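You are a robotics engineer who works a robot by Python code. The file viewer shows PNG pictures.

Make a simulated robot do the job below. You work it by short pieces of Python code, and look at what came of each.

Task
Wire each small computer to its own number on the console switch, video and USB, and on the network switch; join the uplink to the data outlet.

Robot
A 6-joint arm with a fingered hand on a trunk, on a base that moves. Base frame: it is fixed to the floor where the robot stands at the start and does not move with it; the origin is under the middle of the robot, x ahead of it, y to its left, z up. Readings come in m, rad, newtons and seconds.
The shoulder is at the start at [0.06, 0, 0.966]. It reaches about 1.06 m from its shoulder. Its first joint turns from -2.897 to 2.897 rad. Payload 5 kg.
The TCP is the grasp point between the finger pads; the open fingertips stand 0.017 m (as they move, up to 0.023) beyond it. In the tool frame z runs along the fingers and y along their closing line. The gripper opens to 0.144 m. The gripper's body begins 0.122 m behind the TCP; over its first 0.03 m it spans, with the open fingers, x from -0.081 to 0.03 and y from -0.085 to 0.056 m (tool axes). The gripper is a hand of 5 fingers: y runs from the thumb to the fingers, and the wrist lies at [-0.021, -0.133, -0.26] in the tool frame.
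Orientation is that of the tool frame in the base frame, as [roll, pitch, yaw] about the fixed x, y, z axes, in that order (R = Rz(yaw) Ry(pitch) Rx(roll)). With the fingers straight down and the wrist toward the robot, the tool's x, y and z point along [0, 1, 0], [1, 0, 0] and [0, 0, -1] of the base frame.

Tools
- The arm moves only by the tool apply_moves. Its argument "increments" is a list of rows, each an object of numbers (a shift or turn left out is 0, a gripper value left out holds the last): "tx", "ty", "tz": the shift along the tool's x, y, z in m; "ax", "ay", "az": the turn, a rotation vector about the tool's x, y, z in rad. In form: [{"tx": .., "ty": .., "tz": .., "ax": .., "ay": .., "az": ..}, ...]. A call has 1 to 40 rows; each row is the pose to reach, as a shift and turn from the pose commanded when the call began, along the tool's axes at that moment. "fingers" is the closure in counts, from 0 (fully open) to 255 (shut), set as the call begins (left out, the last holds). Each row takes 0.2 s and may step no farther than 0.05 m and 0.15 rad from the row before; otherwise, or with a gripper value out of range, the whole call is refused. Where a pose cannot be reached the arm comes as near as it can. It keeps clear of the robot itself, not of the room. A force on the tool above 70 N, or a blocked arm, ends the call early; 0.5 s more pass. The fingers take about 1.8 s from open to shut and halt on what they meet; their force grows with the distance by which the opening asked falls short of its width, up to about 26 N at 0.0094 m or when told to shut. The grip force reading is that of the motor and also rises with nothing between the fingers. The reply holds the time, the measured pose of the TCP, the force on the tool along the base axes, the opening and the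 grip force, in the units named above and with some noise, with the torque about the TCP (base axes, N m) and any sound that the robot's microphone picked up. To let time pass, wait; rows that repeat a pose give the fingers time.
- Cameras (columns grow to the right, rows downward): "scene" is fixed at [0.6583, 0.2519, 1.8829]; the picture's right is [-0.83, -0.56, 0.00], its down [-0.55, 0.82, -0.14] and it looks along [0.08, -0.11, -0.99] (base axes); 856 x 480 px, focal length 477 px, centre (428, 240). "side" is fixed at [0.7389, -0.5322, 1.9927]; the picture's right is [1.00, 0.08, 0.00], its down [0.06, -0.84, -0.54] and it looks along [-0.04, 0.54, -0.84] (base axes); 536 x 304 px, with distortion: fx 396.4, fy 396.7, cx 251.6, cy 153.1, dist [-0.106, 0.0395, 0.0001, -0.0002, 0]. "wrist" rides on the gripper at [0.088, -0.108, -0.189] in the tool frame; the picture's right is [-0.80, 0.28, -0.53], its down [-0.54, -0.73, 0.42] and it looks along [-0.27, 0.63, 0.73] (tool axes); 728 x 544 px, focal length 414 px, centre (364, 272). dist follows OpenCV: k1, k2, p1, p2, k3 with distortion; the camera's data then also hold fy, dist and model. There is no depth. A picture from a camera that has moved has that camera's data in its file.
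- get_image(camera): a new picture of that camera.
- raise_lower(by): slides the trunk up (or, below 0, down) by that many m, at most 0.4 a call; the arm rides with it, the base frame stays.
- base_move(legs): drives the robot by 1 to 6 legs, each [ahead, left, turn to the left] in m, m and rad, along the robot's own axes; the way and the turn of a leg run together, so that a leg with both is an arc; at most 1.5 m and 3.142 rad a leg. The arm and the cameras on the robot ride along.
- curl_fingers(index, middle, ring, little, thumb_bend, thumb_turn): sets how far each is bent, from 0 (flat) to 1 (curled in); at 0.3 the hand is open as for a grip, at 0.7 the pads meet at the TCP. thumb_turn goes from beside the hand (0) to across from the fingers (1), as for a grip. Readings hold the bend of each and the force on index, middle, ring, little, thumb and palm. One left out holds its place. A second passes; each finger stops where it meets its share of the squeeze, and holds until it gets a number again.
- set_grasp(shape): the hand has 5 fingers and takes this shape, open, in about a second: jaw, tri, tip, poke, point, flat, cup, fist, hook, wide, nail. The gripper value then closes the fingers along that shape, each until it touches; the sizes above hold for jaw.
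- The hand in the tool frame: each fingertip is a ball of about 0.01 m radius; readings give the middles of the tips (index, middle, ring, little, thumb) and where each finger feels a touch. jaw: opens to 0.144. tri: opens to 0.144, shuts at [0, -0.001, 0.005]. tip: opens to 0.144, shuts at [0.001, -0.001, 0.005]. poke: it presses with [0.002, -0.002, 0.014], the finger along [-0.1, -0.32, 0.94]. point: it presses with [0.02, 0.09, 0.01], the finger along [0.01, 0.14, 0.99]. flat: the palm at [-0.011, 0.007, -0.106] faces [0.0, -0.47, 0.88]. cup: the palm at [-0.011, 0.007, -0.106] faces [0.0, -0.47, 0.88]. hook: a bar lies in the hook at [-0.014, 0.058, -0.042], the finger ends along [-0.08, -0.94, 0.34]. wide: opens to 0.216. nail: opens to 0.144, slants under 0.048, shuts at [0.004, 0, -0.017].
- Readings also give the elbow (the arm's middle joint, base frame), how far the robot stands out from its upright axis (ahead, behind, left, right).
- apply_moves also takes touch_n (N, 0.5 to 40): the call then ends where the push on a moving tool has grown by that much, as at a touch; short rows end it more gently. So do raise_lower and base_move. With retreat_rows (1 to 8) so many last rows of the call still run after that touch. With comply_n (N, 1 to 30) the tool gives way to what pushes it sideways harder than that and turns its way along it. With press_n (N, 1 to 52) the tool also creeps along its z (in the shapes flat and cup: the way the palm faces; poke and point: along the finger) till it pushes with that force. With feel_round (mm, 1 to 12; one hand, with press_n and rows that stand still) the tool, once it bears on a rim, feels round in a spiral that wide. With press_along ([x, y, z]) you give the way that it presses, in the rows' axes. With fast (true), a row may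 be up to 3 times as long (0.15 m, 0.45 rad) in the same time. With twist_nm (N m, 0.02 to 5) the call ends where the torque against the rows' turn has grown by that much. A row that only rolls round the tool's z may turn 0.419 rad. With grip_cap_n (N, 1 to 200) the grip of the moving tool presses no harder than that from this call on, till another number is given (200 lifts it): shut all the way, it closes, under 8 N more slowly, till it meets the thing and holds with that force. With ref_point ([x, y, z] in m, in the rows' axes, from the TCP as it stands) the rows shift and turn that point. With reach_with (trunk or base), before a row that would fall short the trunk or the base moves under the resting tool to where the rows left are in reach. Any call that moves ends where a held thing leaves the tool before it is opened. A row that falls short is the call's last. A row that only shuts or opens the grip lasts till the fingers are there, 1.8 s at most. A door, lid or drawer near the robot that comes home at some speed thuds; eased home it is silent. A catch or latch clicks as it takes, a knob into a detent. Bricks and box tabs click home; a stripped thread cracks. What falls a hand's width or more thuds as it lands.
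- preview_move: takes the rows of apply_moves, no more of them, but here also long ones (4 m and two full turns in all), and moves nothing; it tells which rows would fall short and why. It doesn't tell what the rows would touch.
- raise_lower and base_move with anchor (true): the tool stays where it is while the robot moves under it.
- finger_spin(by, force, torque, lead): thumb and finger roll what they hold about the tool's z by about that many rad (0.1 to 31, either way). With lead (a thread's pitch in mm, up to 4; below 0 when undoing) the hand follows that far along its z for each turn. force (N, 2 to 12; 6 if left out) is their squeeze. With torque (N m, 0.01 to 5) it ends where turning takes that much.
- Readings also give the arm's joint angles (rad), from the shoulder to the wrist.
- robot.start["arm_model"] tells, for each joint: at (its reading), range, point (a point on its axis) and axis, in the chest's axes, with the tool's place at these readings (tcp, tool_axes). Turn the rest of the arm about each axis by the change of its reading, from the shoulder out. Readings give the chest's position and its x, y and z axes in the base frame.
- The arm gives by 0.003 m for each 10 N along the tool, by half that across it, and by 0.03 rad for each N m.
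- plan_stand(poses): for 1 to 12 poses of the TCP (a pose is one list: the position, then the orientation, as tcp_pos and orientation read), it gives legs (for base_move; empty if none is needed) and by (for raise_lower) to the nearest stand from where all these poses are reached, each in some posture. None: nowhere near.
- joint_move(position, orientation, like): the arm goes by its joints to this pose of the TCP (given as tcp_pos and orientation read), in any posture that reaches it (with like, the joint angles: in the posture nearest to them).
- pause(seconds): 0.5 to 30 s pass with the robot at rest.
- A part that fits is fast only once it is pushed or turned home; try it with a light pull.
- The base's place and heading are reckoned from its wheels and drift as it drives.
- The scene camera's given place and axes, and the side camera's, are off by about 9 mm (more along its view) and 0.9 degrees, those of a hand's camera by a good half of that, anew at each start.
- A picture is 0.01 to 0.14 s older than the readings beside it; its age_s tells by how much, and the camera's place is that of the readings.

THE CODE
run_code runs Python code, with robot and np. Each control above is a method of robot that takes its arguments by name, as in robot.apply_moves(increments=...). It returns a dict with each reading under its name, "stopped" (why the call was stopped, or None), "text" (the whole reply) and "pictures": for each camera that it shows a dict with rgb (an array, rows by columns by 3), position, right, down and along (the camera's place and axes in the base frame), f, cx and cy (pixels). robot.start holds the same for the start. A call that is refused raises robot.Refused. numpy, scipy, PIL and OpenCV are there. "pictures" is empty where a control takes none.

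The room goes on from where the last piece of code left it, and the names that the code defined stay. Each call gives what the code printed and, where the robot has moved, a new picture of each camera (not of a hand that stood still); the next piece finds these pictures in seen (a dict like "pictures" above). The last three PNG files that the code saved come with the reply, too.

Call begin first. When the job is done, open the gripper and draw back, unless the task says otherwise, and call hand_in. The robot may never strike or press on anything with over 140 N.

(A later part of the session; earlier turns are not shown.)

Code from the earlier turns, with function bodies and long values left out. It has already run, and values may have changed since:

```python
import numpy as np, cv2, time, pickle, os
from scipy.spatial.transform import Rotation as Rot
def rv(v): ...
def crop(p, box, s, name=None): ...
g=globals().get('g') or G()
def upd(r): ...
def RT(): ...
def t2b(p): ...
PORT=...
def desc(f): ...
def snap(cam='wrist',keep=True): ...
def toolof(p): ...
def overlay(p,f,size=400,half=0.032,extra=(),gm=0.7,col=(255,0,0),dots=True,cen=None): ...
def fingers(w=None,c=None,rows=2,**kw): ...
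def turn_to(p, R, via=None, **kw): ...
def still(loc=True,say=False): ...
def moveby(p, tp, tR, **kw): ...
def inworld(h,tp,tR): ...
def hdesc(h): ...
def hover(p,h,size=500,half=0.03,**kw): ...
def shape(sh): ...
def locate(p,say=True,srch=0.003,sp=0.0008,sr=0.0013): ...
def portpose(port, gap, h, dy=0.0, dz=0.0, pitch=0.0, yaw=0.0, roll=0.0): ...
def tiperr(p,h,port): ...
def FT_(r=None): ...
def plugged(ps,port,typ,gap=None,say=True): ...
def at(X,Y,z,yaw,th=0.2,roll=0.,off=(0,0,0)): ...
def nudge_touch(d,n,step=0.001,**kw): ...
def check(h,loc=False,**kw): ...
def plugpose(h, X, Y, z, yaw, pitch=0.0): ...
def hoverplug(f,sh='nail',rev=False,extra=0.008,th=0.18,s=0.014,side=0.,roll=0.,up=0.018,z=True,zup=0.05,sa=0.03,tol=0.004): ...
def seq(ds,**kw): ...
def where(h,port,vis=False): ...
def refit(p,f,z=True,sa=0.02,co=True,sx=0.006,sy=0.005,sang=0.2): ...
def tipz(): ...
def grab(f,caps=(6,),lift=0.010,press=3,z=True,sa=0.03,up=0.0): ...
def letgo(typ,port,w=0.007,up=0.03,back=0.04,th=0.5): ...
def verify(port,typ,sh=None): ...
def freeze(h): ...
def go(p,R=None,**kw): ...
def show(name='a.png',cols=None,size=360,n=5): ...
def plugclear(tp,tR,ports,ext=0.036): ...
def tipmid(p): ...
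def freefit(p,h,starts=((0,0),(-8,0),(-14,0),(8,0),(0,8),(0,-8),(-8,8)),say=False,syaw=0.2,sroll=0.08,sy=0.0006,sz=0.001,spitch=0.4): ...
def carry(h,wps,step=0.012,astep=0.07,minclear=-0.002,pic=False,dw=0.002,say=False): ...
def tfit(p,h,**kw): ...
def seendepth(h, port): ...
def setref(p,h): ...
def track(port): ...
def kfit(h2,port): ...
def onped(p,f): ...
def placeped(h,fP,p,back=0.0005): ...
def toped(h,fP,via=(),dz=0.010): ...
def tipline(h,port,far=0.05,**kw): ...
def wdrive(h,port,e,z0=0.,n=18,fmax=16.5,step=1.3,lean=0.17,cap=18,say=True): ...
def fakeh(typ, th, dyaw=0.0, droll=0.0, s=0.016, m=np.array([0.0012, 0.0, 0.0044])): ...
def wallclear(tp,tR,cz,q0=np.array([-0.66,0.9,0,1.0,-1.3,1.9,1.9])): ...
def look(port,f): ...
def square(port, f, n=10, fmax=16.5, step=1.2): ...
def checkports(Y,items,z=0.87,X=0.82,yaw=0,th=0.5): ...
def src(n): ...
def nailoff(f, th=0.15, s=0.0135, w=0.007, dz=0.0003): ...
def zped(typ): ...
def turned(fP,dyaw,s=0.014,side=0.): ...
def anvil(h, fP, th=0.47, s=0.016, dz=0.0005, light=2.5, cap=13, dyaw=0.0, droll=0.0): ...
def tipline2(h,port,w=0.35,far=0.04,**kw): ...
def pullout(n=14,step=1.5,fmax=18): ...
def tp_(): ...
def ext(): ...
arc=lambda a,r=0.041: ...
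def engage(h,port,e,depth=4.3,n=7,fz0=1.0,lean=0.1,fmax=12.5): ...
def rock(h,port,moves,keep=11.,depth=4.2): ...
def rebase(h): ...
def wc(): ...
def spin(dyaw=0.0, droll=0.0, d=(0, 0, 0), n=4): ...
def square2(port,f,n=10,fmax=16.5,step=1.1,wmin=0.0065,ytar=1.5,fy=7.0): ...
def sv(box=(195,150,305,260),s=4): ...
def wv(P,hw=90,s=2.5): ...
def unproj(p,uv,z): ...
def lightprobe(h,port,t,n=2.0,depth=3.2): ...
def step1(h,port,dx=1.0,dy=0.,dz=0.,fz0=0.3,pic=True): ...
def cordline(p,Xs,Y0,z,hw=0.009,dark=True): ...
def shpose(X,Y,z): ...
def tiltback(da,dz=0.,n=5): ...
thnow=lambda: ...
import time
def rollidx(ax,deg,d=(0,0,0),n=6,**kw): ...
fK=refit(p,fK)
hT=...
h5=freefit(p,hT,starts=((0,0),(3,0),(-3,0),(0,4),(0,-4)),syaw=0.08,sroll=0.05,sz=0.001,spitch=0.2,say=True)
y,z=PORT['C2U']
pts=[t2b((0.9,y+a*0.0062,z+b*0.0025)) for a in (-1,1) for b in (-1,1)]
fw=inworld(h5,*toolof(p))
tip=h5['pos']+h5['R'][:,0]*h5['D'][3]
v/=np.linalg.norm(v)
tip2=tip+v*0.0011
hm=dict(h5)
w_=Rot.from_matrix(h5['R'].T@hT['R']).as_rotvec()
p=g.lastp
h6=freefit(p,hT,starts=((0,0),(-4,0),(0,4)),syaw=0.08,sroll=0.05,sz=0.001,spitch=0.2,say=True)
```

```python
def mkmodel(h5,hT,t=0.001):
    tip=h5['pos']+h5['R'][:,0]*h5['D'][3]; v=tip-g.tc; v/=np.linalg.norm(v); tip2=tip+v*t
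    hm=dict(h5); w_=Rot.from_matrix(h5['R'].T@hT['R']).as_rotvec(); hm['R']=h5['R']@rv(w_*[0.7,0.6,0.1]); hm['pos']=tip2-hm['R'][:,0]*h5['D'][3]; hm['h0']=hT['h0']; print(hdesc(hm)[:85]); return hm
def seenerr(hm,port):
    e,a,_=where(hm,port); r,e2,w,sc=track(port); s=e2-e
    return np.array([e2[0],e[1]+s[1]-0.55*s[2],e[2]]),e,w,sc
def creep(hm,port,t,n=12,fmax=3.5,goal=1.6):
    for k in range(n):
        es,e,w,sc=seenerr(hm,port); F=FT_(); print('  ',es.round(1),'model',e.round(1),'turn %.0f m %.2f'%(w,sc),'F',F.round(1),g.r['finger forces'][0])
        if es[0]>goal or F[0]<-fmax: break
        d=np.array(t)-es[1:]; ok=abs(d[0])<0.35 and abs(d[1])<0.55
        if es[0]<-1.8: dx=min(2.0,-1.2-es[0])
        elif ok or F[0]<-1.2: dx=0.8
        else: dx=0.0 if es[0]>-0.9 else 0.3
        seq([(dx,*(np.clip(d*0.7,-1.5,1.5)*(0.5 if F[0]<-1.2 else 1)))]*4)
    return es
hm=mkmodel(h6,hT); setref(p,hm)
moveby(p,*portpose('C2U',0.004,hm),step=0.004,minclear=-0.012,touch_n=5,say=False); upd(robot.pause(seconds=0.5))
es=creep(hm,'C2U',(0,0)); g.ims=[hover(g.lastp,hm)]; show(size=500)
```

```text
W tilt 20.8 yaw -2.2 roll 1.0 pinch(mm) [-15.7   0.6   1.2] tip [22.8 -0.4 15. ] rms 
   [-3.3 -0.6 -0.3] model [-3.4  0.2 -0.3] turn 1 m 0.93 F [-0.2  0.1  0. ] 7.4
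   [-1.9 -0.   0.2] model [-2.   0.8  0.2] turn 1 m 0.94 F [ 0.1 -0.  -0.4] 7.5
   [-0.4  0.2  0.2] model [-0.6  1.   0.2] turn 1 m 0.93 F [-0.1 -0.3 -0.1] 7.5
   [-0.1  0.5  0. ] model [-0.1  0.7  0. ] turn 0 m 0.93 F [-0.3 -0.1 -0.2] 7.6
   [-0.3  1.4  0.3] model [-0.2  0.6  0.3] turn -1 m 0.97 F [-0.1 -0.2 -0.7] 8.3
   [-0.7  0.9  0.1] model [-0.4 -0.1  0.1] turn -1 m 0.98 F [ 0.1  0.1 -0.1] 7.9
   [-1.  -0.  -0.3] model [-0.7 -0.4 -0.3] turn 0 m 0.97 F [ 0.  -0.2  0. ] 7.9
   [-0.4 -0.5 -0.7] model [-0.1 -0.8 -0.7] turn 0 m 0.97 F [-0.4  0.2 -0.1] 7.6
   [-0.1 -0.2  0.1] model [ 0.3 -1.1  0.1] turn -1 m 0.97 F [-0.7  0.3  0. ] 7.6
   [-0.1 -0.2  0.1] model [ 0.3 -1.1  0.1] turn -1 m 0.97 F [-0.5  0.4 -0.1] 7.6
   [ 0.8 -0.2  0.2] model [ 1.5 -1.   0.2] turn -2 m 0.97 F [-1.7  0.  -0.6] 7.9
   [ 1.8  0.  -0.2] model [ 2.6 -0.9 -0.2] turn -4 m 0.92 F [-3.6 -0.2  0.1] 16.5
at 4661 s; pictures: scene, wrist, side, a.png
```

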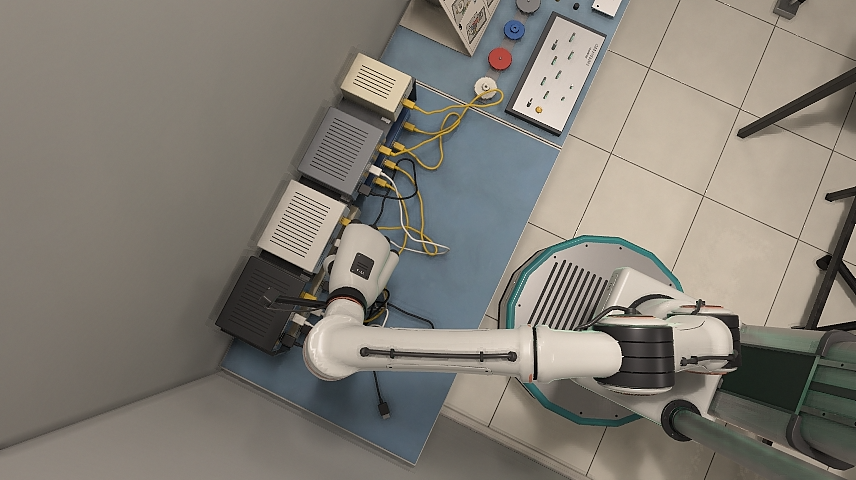

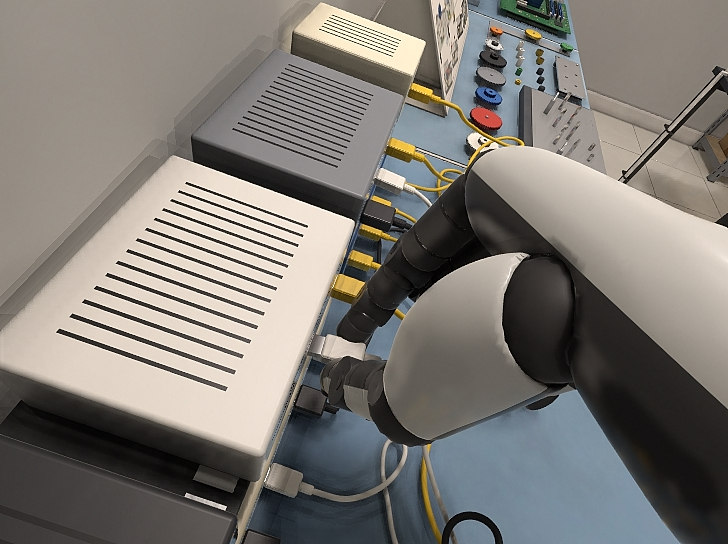

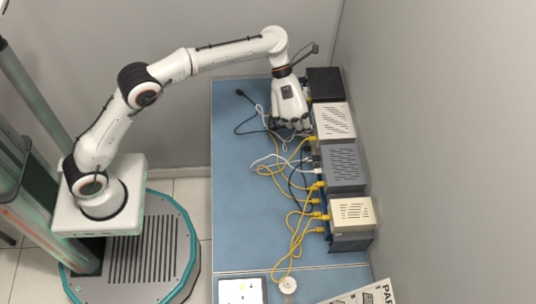

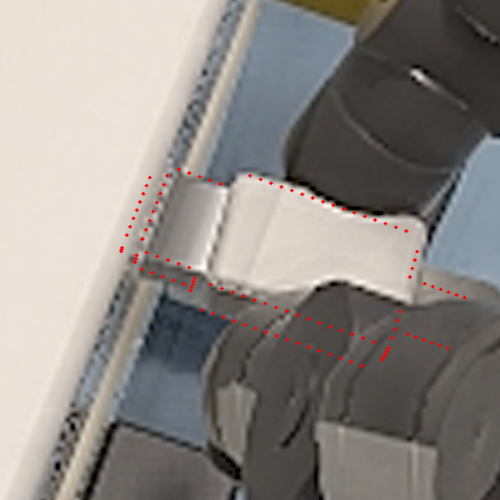

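```python
seq([(0.4,0.7,0)]*4); e,a,_=where(hm,'C2U')
e,e2=wdrive(hm,'C2U',e,z0=0.0,n=15)
show(size=500)
```

```text
push [ 3.4 -0.2  0.3] F [-6.4 -1.5  0.1] ff 17.1 w 0.0101 | seen [2.2 0.1 0.2] turn -3 m 0.91 
  push [ 3.7 -0.   0.7] F [-7.5 -1.7  0.4] ff 17.5 w 0.01 | seen [2.3 0.5 0.5] turn -4 m 0.89 
  push [ 3.7 -0.   0.2] F [-9.1 -2.   0.8] ff 17.2 w 0.0101 | seen [2.4 0.2 0.2] turn -3 m 0.90 
  push [ 5.1 -0.5 -0. ] F [-10.8  -1.8   0.2] ff 17.2 w 0.0101 | seen [ 3.2  0.  -0.2] turn -4 m 0.90 
  push [ 5.6 -0.6 -0.2] F [-11.7  -2.    0.5] ff 17.1 w 0.0101 | seen [ 3.7 -0.1 -0.4] turn -4 m 0.90 
  push [ 6.4 -0.4 -0.4] F [-14.8  -2.4   0.8] ff 17.6 w 0.0101 | seen [ 4.3 -0.3 -0.3] turn -3 m 0.89 
  push [ 7.1 -0.4  0.1] F [-15.9  -2.    0.4] ff 17.6 w 0.0101 | seen [ 4.7  0.1 -0.1] turn -4 m 0.89 
  push [ 7.4 -0.1 -0.1] F [-17.2  -2.5   1. ] ff 18.0 w 0.0101 | seen [ 4.7  0.  -0. ] turn -3 m 0.88 
  push [10.5  0.4 -0.9] F [-13.1  -1.4   0.2] ff 17.4 w 0.0101 | seen [ 8.7  0.  -0.5] turn -2 m 0.80 ['heard: snap']
  push [10.7  0.5 -0.8] F [-14.9  -1.8  -0.3] ff 17.8 w 0.0101 | seen [ 8.9  0.1 -0.5] turn -2 m 0.79 
  push [13.3  0.5 -0.7] F [-13.8  -1.5  -0.1] ff 17.6 w 0.01 | seen [ 8.7  0.5 -0.5] turn -3 m 0.78 
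  push [13.4  0.6 -0.6] F [-14.7  -1.9  -1.7] ff 17.8 w 0.01 | seen [ 8.7  0.6 -0.3] turn -3 m 0.77 
  push [14.1  0.6 -0.6] F [-17.5  -1.4  -0.6] ff 18.0 w 0.0099 | seen [11.9  0.7 -0.6] turn -3 m 0.74 
t 4673.8 ballz [130.6 130.1] touch-tip [[-0.5, -6.5, -0.1], [1.8, 7.9, 0.0]] ff 18.0 16.4 F [-17.5  -1.4  -0.6] w 0.0099
at 4674 s; pictures: scene, wrist, side, a.png
```

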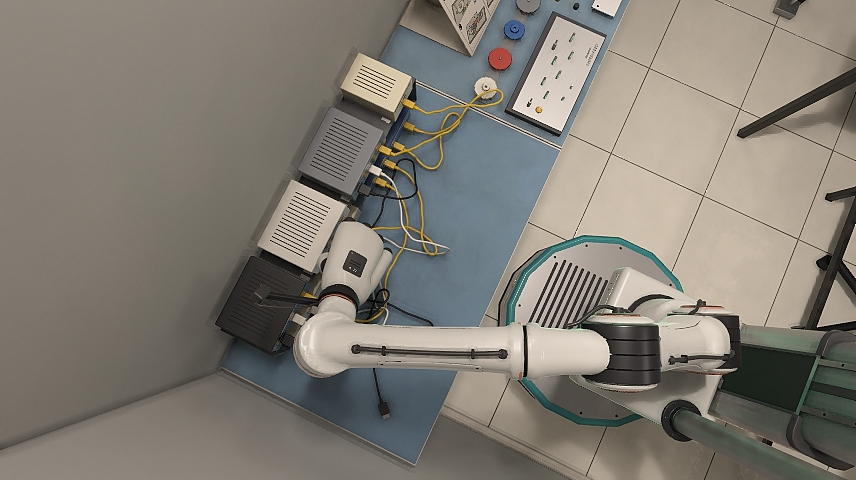

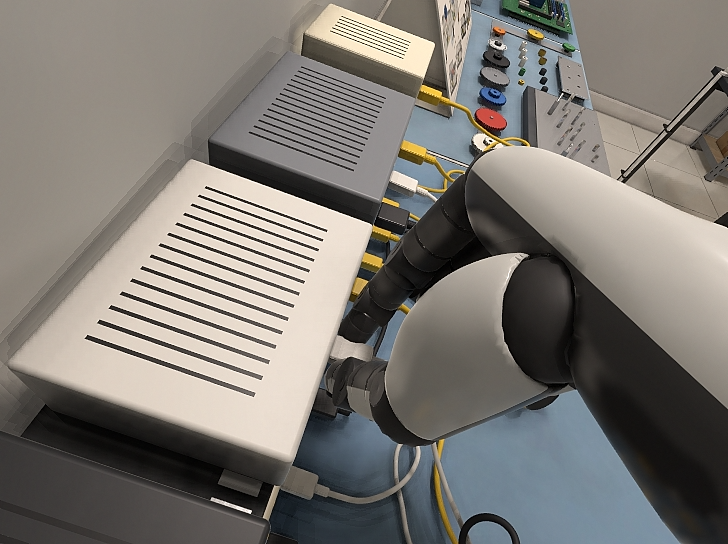

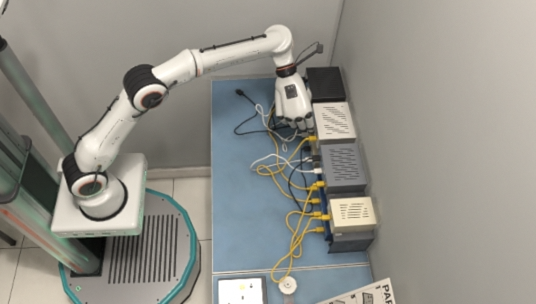

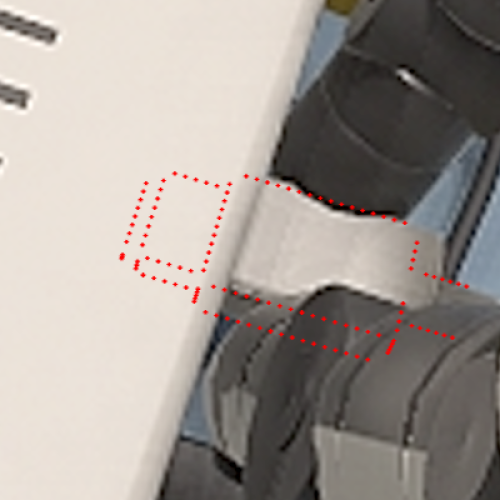

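```python
letgo('W','C2U',w=0.007)
f=verify('C2U','W'); p=snap(keep=False); locate(p,say=False); g.ims.append(overlay(p,f,500,0.035,dots=False)); fl=plugged(p,'C2L','Y'); g.ims.append(overlay(p,fl,500,0.035))
show(size=500)
```

```text
C2U gap -0.3 mm off [0.1 0. ] ypr [-0.7  1.1  2.3] rms 0.23
C2L gap 0.2 mm off [-0.2  0.2] ypr [-0.4  0.8 -0.7] rms 0.39
at 4682 s; pictures: scene, wrist, side, a.png
```

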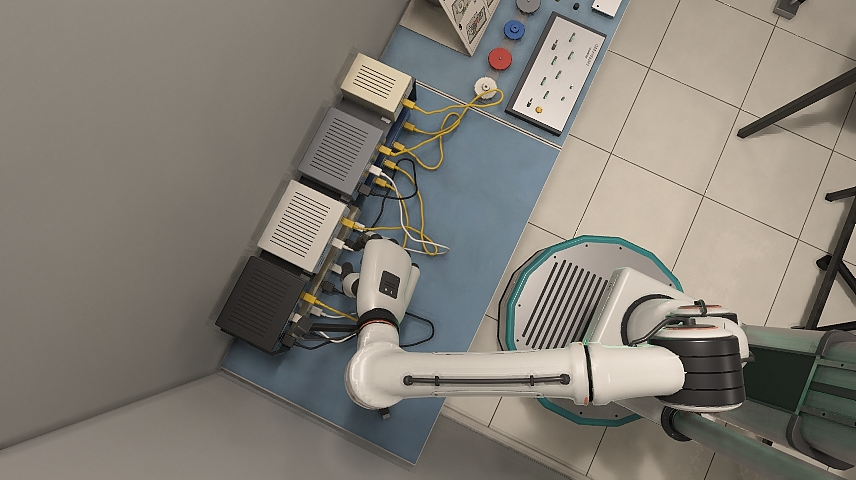

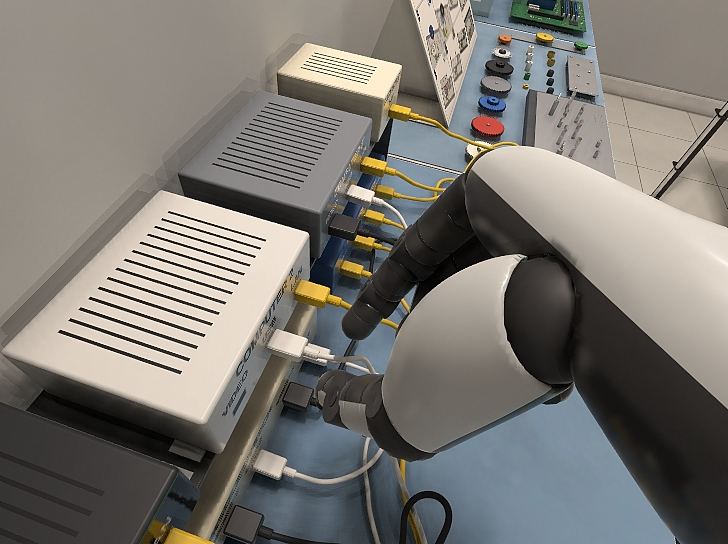

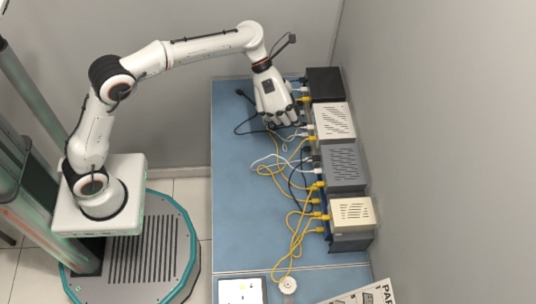

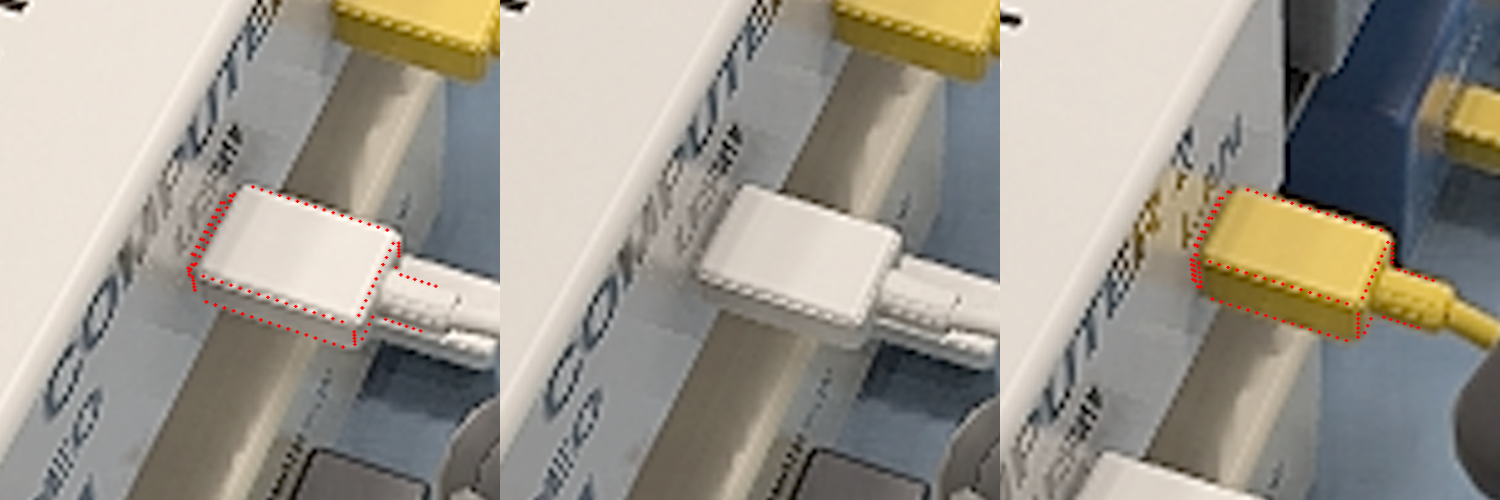

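```python
go(g.p+RT()@[-0.05,0,0.05],say=False)
turn_to(*at(0.68,0.20,1.0,50,0.3),say=False); shape('nail'); fingers(0.03)
turn_to(*at(0.66,0.30,0.96,90,0.3),say=False)
upd(robot.raise_lower(by=float(0.87-g.cp[2]),anchor=True))
p=still(); fK=refit(p,fK); print(desc(fK)); g.ims=[overlay(p,fK,500,0.04)]; sv((220,80,330,170),5); g.ims.append(crop(snap('scene',keep=False),(290,220,450,380),4)); show(size=500); print(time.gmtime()[3:5])
```

```text
K pos [0.6547 0.4124 0.8059] yaw/pitch/roll [135.6   0.1   0. ] n 1 rms 0.09 sd [0.18 0.18 0.3 ]
(10, 25)
at 4694 s; pictures: scene, wrist, side, a.png
```

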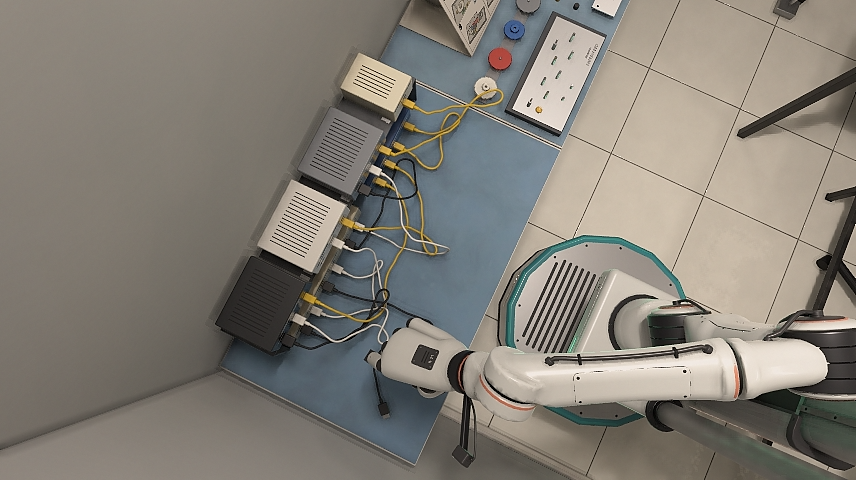

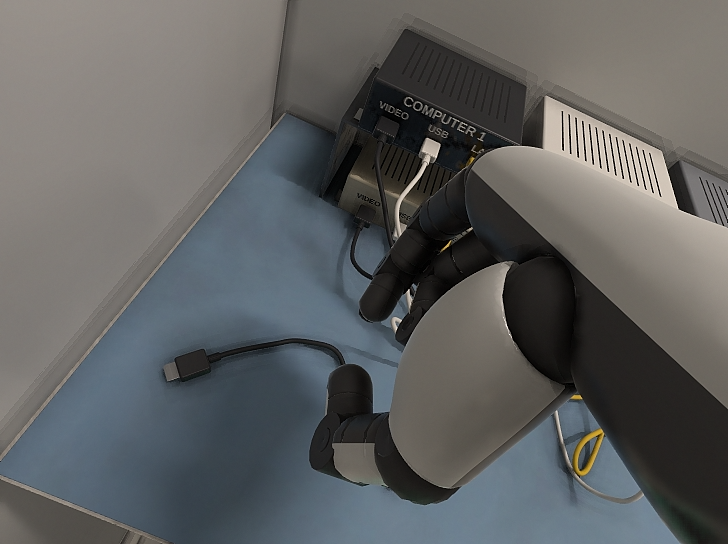

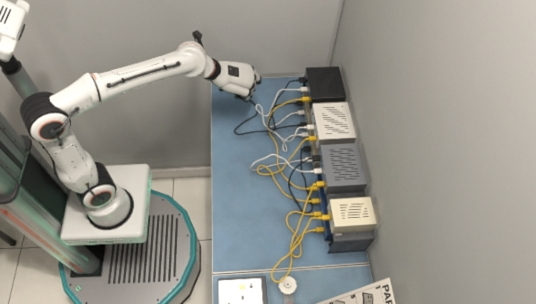

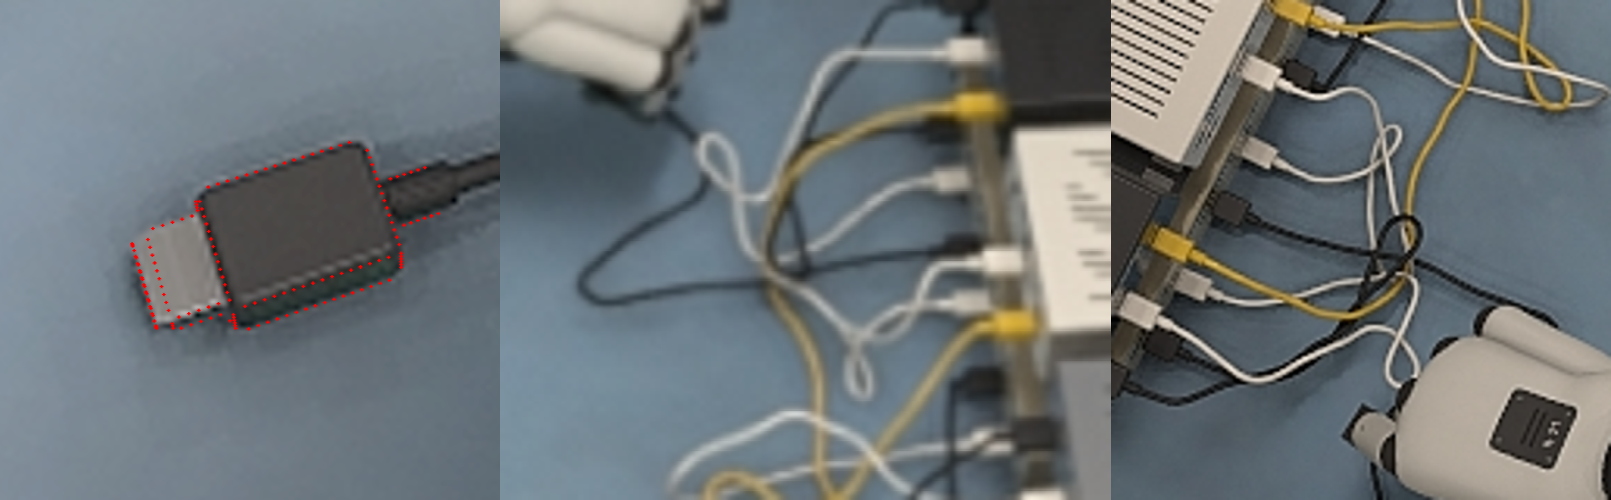

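```python
f=hoverplug(fK,th=0.32,s=0.0165,tol=0.007); g.f=f
h=grab(f,caps=(5,10),lift=0.008); g.cap=10
fingers(c=255,rows=4,grip_cap_n=15); g.cap=15; print(tipz())
fingers(c=255,rows=4,grip_cap_n=20); g.cap=20; print(tipz())
h=check(h); hK=freeze(h)
for gap in (0.0,-0.005): print(gap,plugclear(*portpose('C2V',gap,hK),['C2U','C1L']), plugclear(*portpose('C2V',gap,hK,roll=-0.025),['C2U','C1L'])[3])
show(size=400)
```

```text
hover K pos [0.6555 0.4128 0.8059] yaw/pitch/roll [135.5   1.    0.1] n 1 rms 0.07 sd [0.19 0.21 0.29] moved 0.0010 0.02 edge 41 loc None w 0.0291
down t 4704.3 ballz [10.3 12.5] touch-tip [[-5.3, -5.9, 9.3], [-4.9, 7.8, 10.9]] ff 2.3 1.0 F [-0.1  0.6  2.4] w 0.0278 [2.3, 0.0, 0.1, 0.0, 1.0, 0.0]
height fix -0.0008
open  K tilt 20.1 yaw 0.2 roll 0.3 pinch(mm) [-15.5  -1.3   4.9] tip [24.8 -1.3 -3.9] rms 0.05 sd [0.18 0.19 0.29 1.16 1.12 0.84]
shut  K tilt 20.7 yaw -0.6 roll -0.3 pinch(mm) [-15.8  -1.    4.9] tip [24.9 -1.2 -3.6] rms 0.07 sd [0.25 0.31 0.39 1.43 1.32 1.  ] 
 t 4706.7 ballz [ 8.5 11.4] touch-tip [[0.0, -7.4, 0.7], [-1.1, 8.3, 3.8]] ff 8.8 11.0 F [ 0.1 -1.   3. ] w 0.0154
held  K tilt 21.7 yaw -2.2 roll -0.7 pinch(mm) [-16.3  -1.2   4.9] tip [25.1 -2.1 -3.1] rms 0.07 sd [0.26 0.4  0.58 1.6  1.3  0.87] ff 3.8 3.7 w 0.0145
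t 4708.2 ballz [15.5 17.4] touch-tip [[0.1, -7.7, -0.9], [-0.1, 9.4, 2.9]] ff 3.8 3.7 F [ 0.  -0.  -0.2] w 0.0145
t 4709.1 ballz [15.5 17.2] touch-tip [[0.1, -6.8, 1.1], [0.6, 8.1, 2.5]] ff 6.1 6.0 F [-0.3  0.   0.4] w 0.0141
t 4710.0 ballz [15.5 17.9] touch-tip [[-1.2, -6.9, 1.0], [-1.8, 8.2, 3.1]] ff 8.0 7.9 F [ 0.1 -0.1 -0.5] w 0.014
held  K tilt 21.2 yaw -1.2 roll -0.1 pinch(mm) [-16.1  -1.2   4.9] tip [25.1 -1.7 -3.2] rms 0.06 sd [0.27 0.42 0.61 1.54 1.38 0.92] ff 8.1 8.0 w 0.014
0.0 (0.0, 0.82, (np.float64(0.0211), 'hand(0.007, 0.06, -0.055)', 'dev'), {'C2U': (np.float64(-0.0028), 'hand(0.003, 0.044, -0.025)'), 'C1L': (np.float64(0.0034), 'hand(0.003, -0.054, -0.025)')}) {'C2U': (np.float64(-0.0017), 'hand(0.003, 0.044, -0.025)'), 'C1L': (np.float64(0.0026), 'hand(0.003, -0.054, -0.025)')}
-0.005 (0.0, 0.79, (np.float64(0.0161), 'hand(0.007, 0.06, -0.055)', 'dev'), {'C2U': (np.float64(-0.0043), 'hand(0.003, 0.044, -0.025)'), 'C1L': (np.float64(0.003), 'hand(0.003, -0.054, -0.025)')}) {'C2U': (np.float64(-0.0032), 'hand(0.003, 0.044, -0.025)'), 'C1L': (np.float64(0.0022), 'hand(0.003, -0.054, -0.025)')}
at 4711 s; pictures: scene, wrist, side, a.png
```

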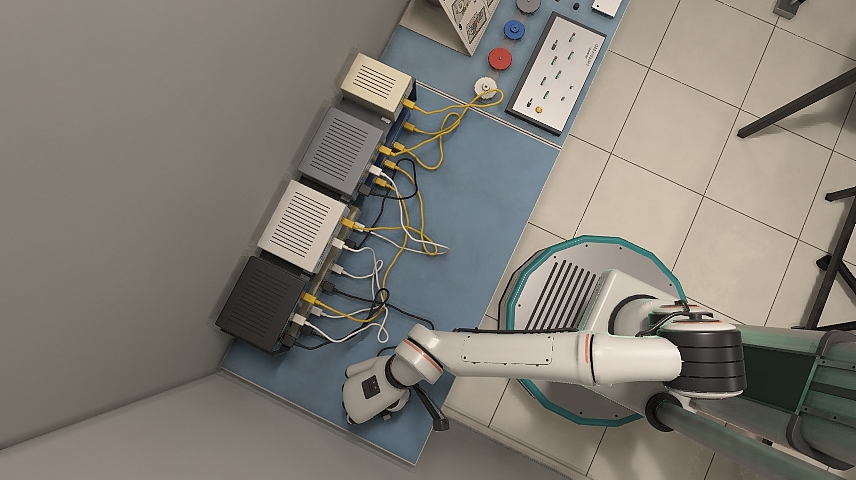

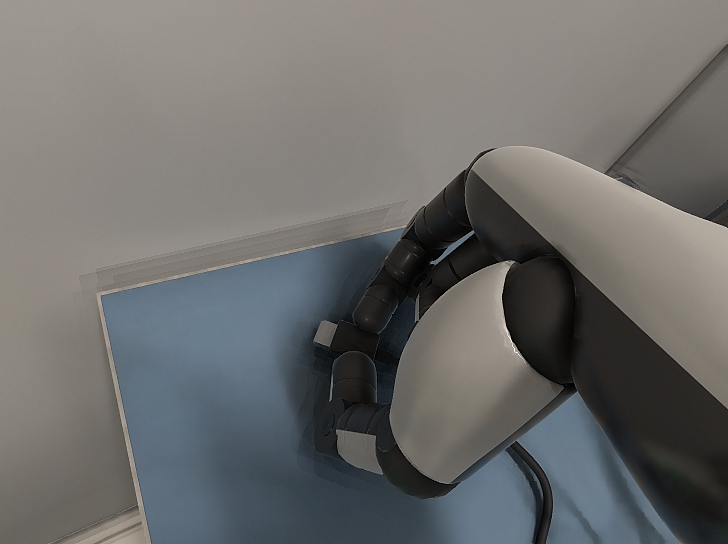

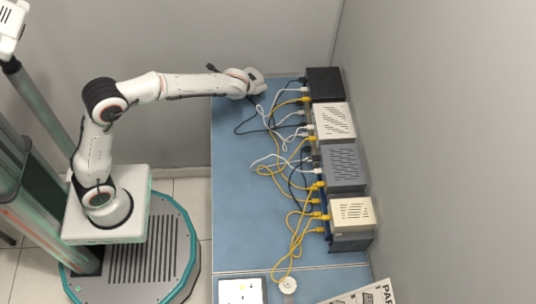

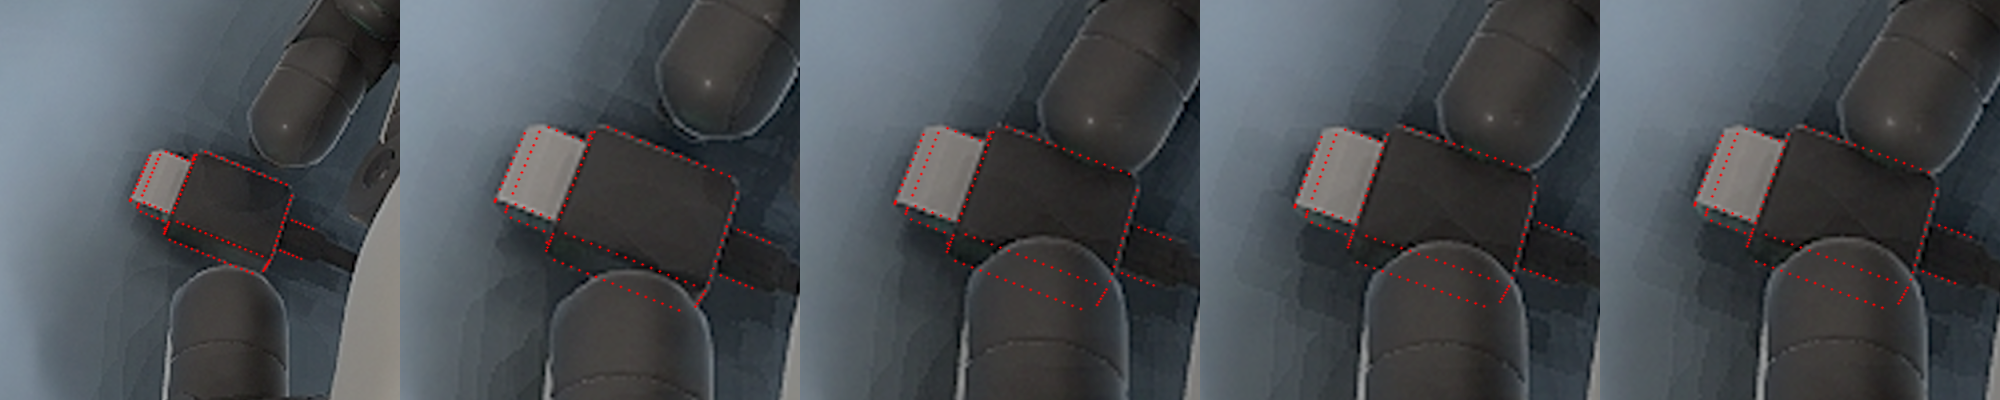

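```python
fingers(c=255,rows=2,grip_cap_n=8); nudge_touch([0,0,-0.012],2.0); print(tipz())
fingers(0.0276,rows=4,grip_cap_n=200)
go(g.p+[0,0,0.012],step=0.004,minclear=-0.03,say=False,hold=0); go(g.p+[0,0,0.03],step=0.008,minclear=-0.03,say=False)
p=still(); fK=refit(p,fK); print(desc(fK))
f=hoverplug(fK,th=0.32,s=0.0165,tol=0.007,roll=-0.055); g.f=f
h=grab(f,caps=(5,10),lift=0.008); g.cap=10
fingers(c=255,rows=4,grip_cap_n=15); g.cap=15; print(tipz())
fingers(c=255,rows=4,grip_cap_n=20); g.cap=20; print(tipz())
h=check(h); hK=freeze(h)
for gap in (0.0,-0.005): print(gap,plugclear(*portpose('C2V',gap,hK),['C2U','C1L'])[3], plugclear(*portpose('C2V',gap,hK,roll=-0.025),['C2U','C1L'])[3])
show(size=400)
```

```text
t 4713.6 ballz [ 9.3 12.8] touch-tip [[-0.1, -7.3, 0.4], [-0.2, 8.6, 2.7]] ff 5.1 5.4 F [-0.3 -0.1 -0.4] w 0.014
K pos [0.6555 0.414  0.8059] yaw/pitch/roll [134.9   0.6   0.1] n 1 rms 0.09 sd [0.16 0.19 0.29]
hover K pos [0.6553 0.4133 0.8059] yaw/pitch/roll [135.8   0.8   0.2] n 1 rms 0.07 sd [0.18 0.2  0.3 ] moved 0.0007 0.02 edge 39 loc None w 0.0279
down t 4726.5 ballz [12.6 12.2] touch-tip [None, [-6.7, -3.2, 11.2]] ff 0.0 3.5 F [ 0.1 -0.8  2.9] w 0.0282 [0.0, 0.0, 0.1, 0.0, 3.5, 0.1]
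height fix -0.0023
open  K tilt 19.1 yaw -0.8 roll 3.0 pinch(mm) [-14.9  -0.    7. ] tip [23.8 -0.7 -2.5] rms 0.06 sd [0.18 0.2  0.29 1.09 1.39 1.07]
shut  K tilt 18.7 yaw -0.6 roll 2.7 pinch(mm) [-14.5  -1.    7. ] tip [23.5 -1.5 -2.8] rms 0.06 sd [0.28 0.37 0.51 1.37 1.94 1.16] 
 t 4729.2 ballz [11.1 10.6] touch-tip [[-0.7, -7.6, 0.3], [-1.7, 5.9, 3.3]] ff 4.7 6.0 F [-0.4 -0.1  2.1] w 0.0146
held  K tilt 18.0 yaw -0.9 roll 3.1 pinch(mm) [-14.5  -1.7   6.1] tip [23.9 -2.4 -4. ] rms 0.10 sd [0.28 0.44 0.63 1.71 2.01 1.14] ff 4.3 4.3 w 0.0144
t 4730.6 ballz [18.2 17.3] touch-tip [[-0.5, -8.3, 0.8], [-0.6, 9.5, 1.2]] ff 4.3 4.3 F [-0.2 -0.2 -0.7] w 0.0144
t 4731.5 ballz [18.2 17.9] touch-tip [[-0.8, -7.0, 1.3], [-0.8, 7.5, 2.1]] ff 5.4 5.5 F [ 0.3  0.1 -0.1] w 0.0137
t 4732.4 ballz [18.2 18.5] touch-tip [[-0.7, -6.8, 0.0], [-1.7, 8.3, 3.3]] ff 7.8 7.8 F [-0.3 -0.   0. ] w 0.0133
held  K tilt 19.5 yaw -1.7 roll 2.1 pinch(mm) [-14.5  -1.3   6.5] tip [23.5 -2.2 -3. ] rms 0.07 sd [0.27 0.4  0.62 1.44 1.79 1.01] ff 7.8 7.7 w 0.0133
0.0 {'C2U': (np.float64(-0.0), 'hand(0.003, 0.044, -0.025)'), 'C1L': (np.float64(0.0029), 'hand(0.003, -0.054, -0.025)')} {'C2U': (np.float64(0.001), 'hand(0.003, 0.044, -0.025)'), 'C1L': (np.float64(0.0021), 'hand(0.003, -0.054, -0.025)')}
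-0.005 {'C2U': (np.float64(-0.0009), 'hand(0.003, 0.044, -0.025)'), 'C1L': (np.float64(0.0028), 'hand(0.003, -0.054, -0.025)')} {'C2U': (np.float64(0.0003), 'hand(0.003, 0.044, -0.025)'), 'C1L': (np.float64(0.002), 'hand(0.003, -0.054, -0.025)')}
at 4733 s; pictures: scene, wrist, side, a.png
```

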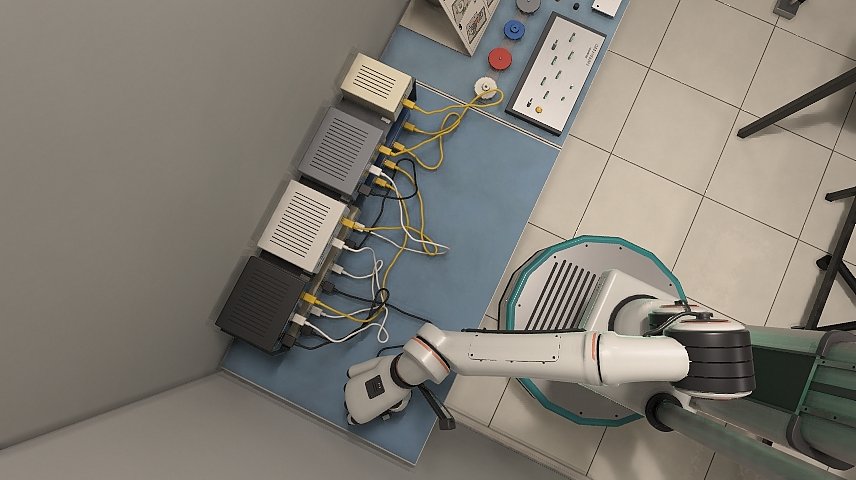

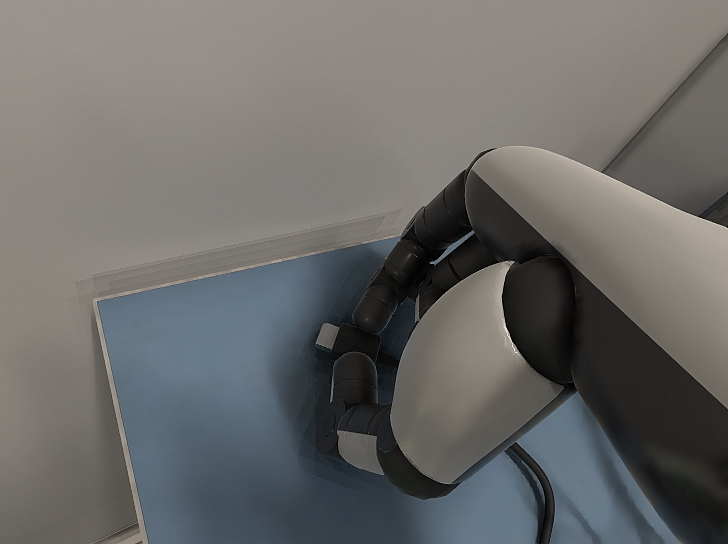

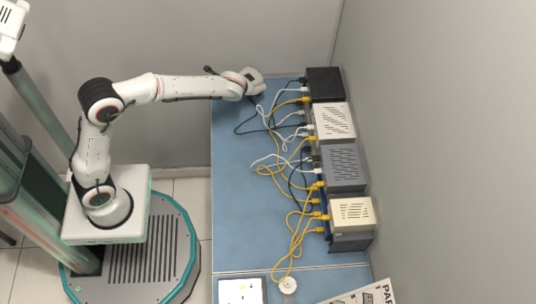

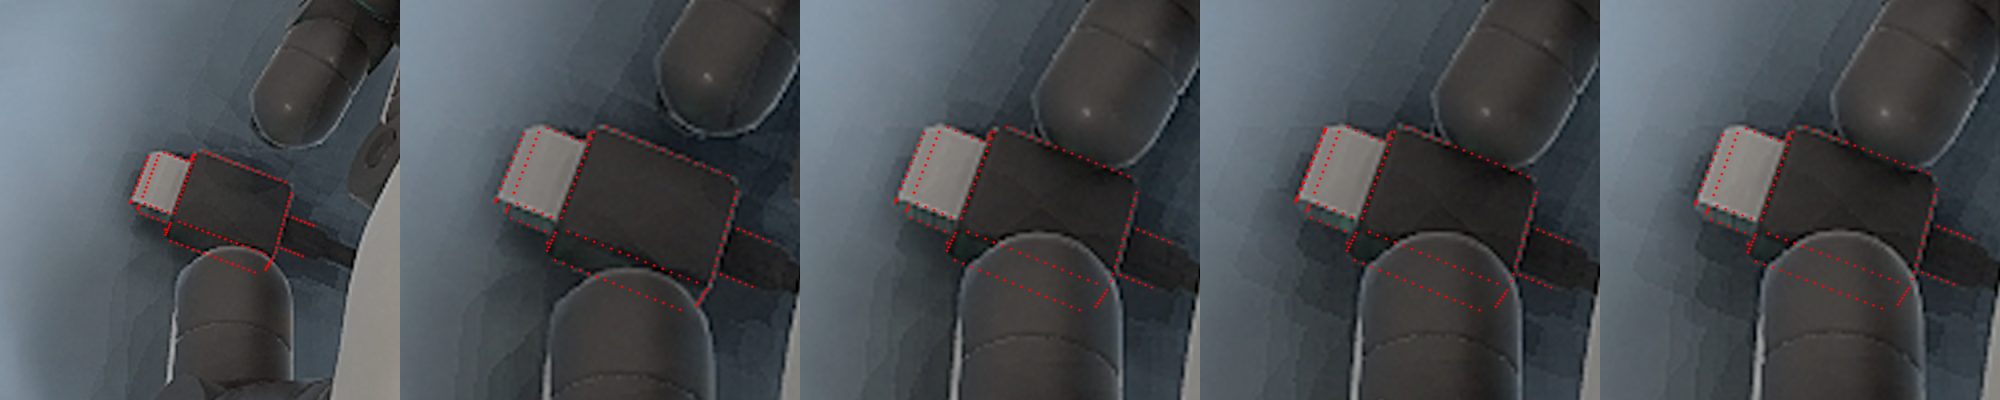

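```python
fingers(c=255,rows=2,grip_cap_n=15); g.cap=15
wps=[(0.62,0.40,0.85,135),(0.61,0.33,0.90,125),(0.64,0.24,0.935,90),(0.69,0.19,0.96,45),(0.75,0.175,0.965,10)]
print([wallclear(*plugpose(hK,*wp),0.87)[:4] for wp in wps])
hK=carry(hK,wps,step=0.008,astep=0.05,say=True); print(g.lost)
if not g.lost: upd(robot.raise_lower(by=float(0.95-g.cp[2]),anchor=True)); print(tipz())
p=still(); h4=tfit(p,hK); print(hdesc(h4)[:90]); g.ims.append(hover(p,h4)); sv((220,80,330,170),5); show(size=500)
```

```text
[(0.0, 0.6, 1.86, 0.0599), (0.0, 0.39, 1.98, 0.1407), (0.0, 0.17, 2.1, 0.2223), (0.0, 0.3, 1.92, 0.1899), (0.0, 0.68, 1.47, 0.1552)]
  [0.62, 0.4, 0.85, 135.0] t 4735.6 ballz [54.8 57.3] touch-tip [[-0.5, -8.1, 0.8], [-1.0, 8.5, 3.4]] ff 7.2 7.1 F [-0.8 -0.3 -0.9] w 0.0125
  [0.61, 0.33, 0.9, 125.0] t 4738.1 ballz [102.2 104.7] touch-tip [[-0.9, -8.0, -0.1], [-1.3, 8.0, 3.7]] ff 7.1 6.9 F [0.1 0.5 0.1] w 0.0125
  [0.64, 0.24, 0.935, 90.0] t 4741.6 ballz [137.1 138.4] touch-tip [[-1.0, -8.0, 0.2], [-1.3, 7.9, 3.0]] ff 6.5 6.4 F [-0.1  0.8 -0.4] w 0.0122
  [0.69, 0.19, 0.96, 45.0] t 4745.3 ballz [166.6 166. ] touch-tip [[-1.0, -7.9, 3.0], [-1.1, 7.9, 2.6]] ff 6.3 6.4 F [ 0.1  0.3 -0.8] w 0.0125
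  [0.75, 0.175, 0.965, 10.0] t 4749.0 ballz [169.6 172.1] touch-tip [[0.7, -6.5, 2.4], [-1.5, 7.0, 7.2]] ff 6.8 6.6 F [0.7 0.6 0.2] w 0.0125
False
t 4750.9 ballz [169.1 171.6] touch-tip [[0.1, -5.7, 1.1], [-0.7, 7.5, 6.3]] ff 6.8 6.5 F [ 0.2 -0.1 -0.7] w 0.0125
K tilt 14.0 yaw -0.9 roll 4.4 pinch(mm) [-14.9  -1.3   7.1] tip [25.  -2.3 -4.4] rms 0.32
at 4751 s; pictures: scene, wrist, side, a.png
```

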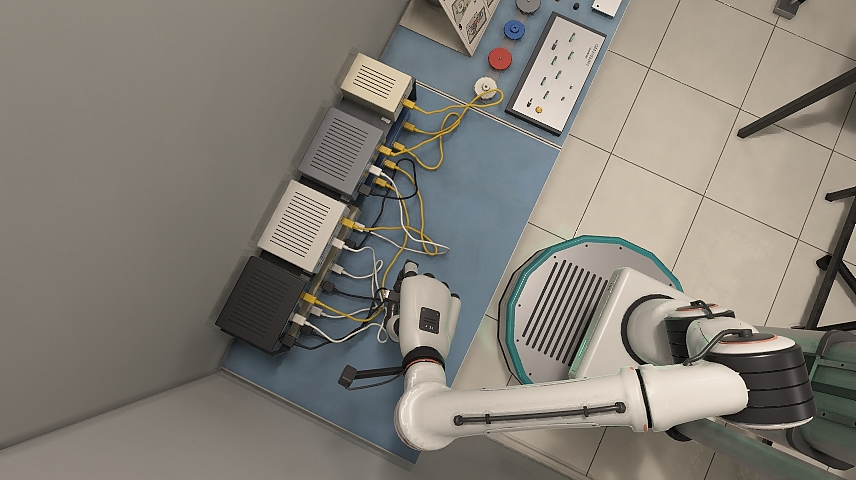

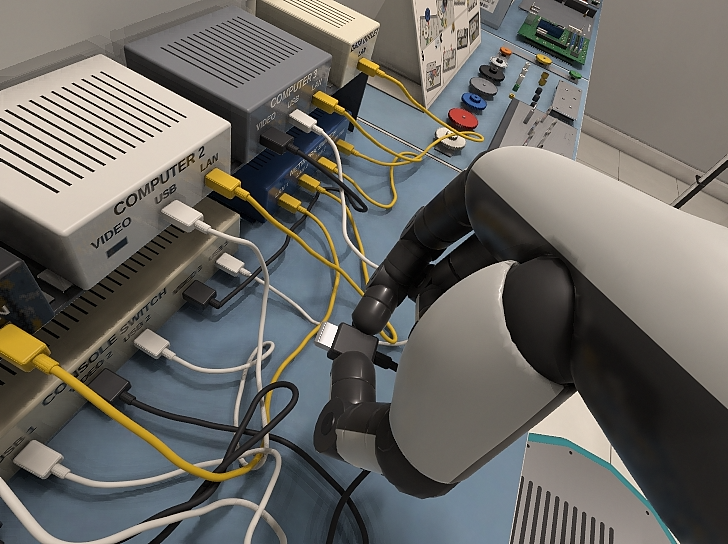

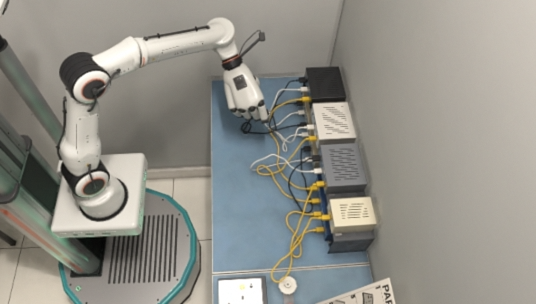

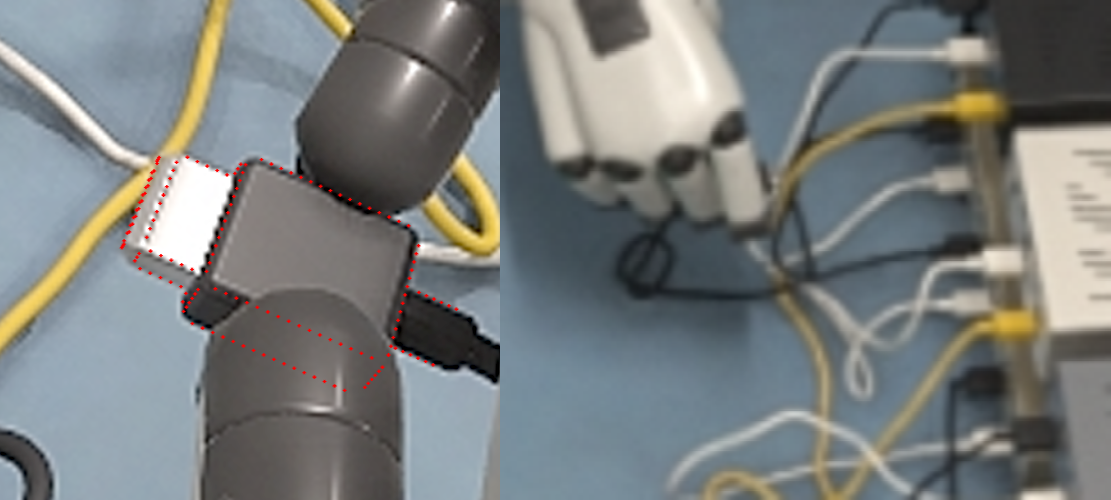

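```python
fingers(c=255,rows=2,grip_cap_n=12); g.cap=12
hK=carry(hK,[(0.815,0.175,0.945,0)],step=0.008,astep=0.05,say=True); print(g.lost)
assert not g.lost
hm,e=tipline2(hK,'C2V',w=0.55); print(g.r['finger forces'],FT_(),tipz())
show(size=500)
```

```text
[0.815, 0.175, 0.945, 0.0] t 4754.1 ballz [148.8 150.2] touch-tip [[-0.7, -6.2, 1.3], [-1.0, 9.5, 5.1]] ff 5.5 5.4 F [0.1 0.5 0.3] w 0.0126
False
far  K tilt 12.5 yaw -2.4 roll 4.1 pinch(mm) [-14.7  -1.3   7.3] tip [25.  -2.8 -4.8] rms 0.2
line K tilt 11.6 yaw -2.9 roll 3.6 pinch(mm) [-14.6  -1.4   7.4] tip [25.  -3.  -5.1] rms 0.3 
 use K tilt 16.1 yaw -2.1 roll 2.8 pinch(mm) [-15.   -1.1   6.8] tip [24.6 -2.3 -3.8] [-14.   -0.4  -0.5] [ 0.3  0.1 -0.1] t 4759.0 ballz [136.4 137.5] touch-tip [[-1.0, -6.0, 1.4], [-1.1, 9.1, 5.1]] ff 5.6 5.5 F [ 0.   0.1 -0.4] w 0.0126
  near [-5.3  0.2  0. ] [ 0.2  0.  -0.1] (7, 0.16, array([-0.1, -0.2,  0.3, -0.1, -0.2, -0.1]))
[5.7, 0.0, 0.0, 0.0, 5.6, 0.1] [ 0.2582  0.1742 -0.37  ] t 4760.7 ballz [134.8 135.9] touch-tip [[-0.8, -5.7, 1.9], [-0.3, 9.7, 5.9]] ff 5.7 5.6 F [ 0.3  0.2 -0.4] w 0.0126
at 4761 s; pictures: scene, wrist, side, a.png
```

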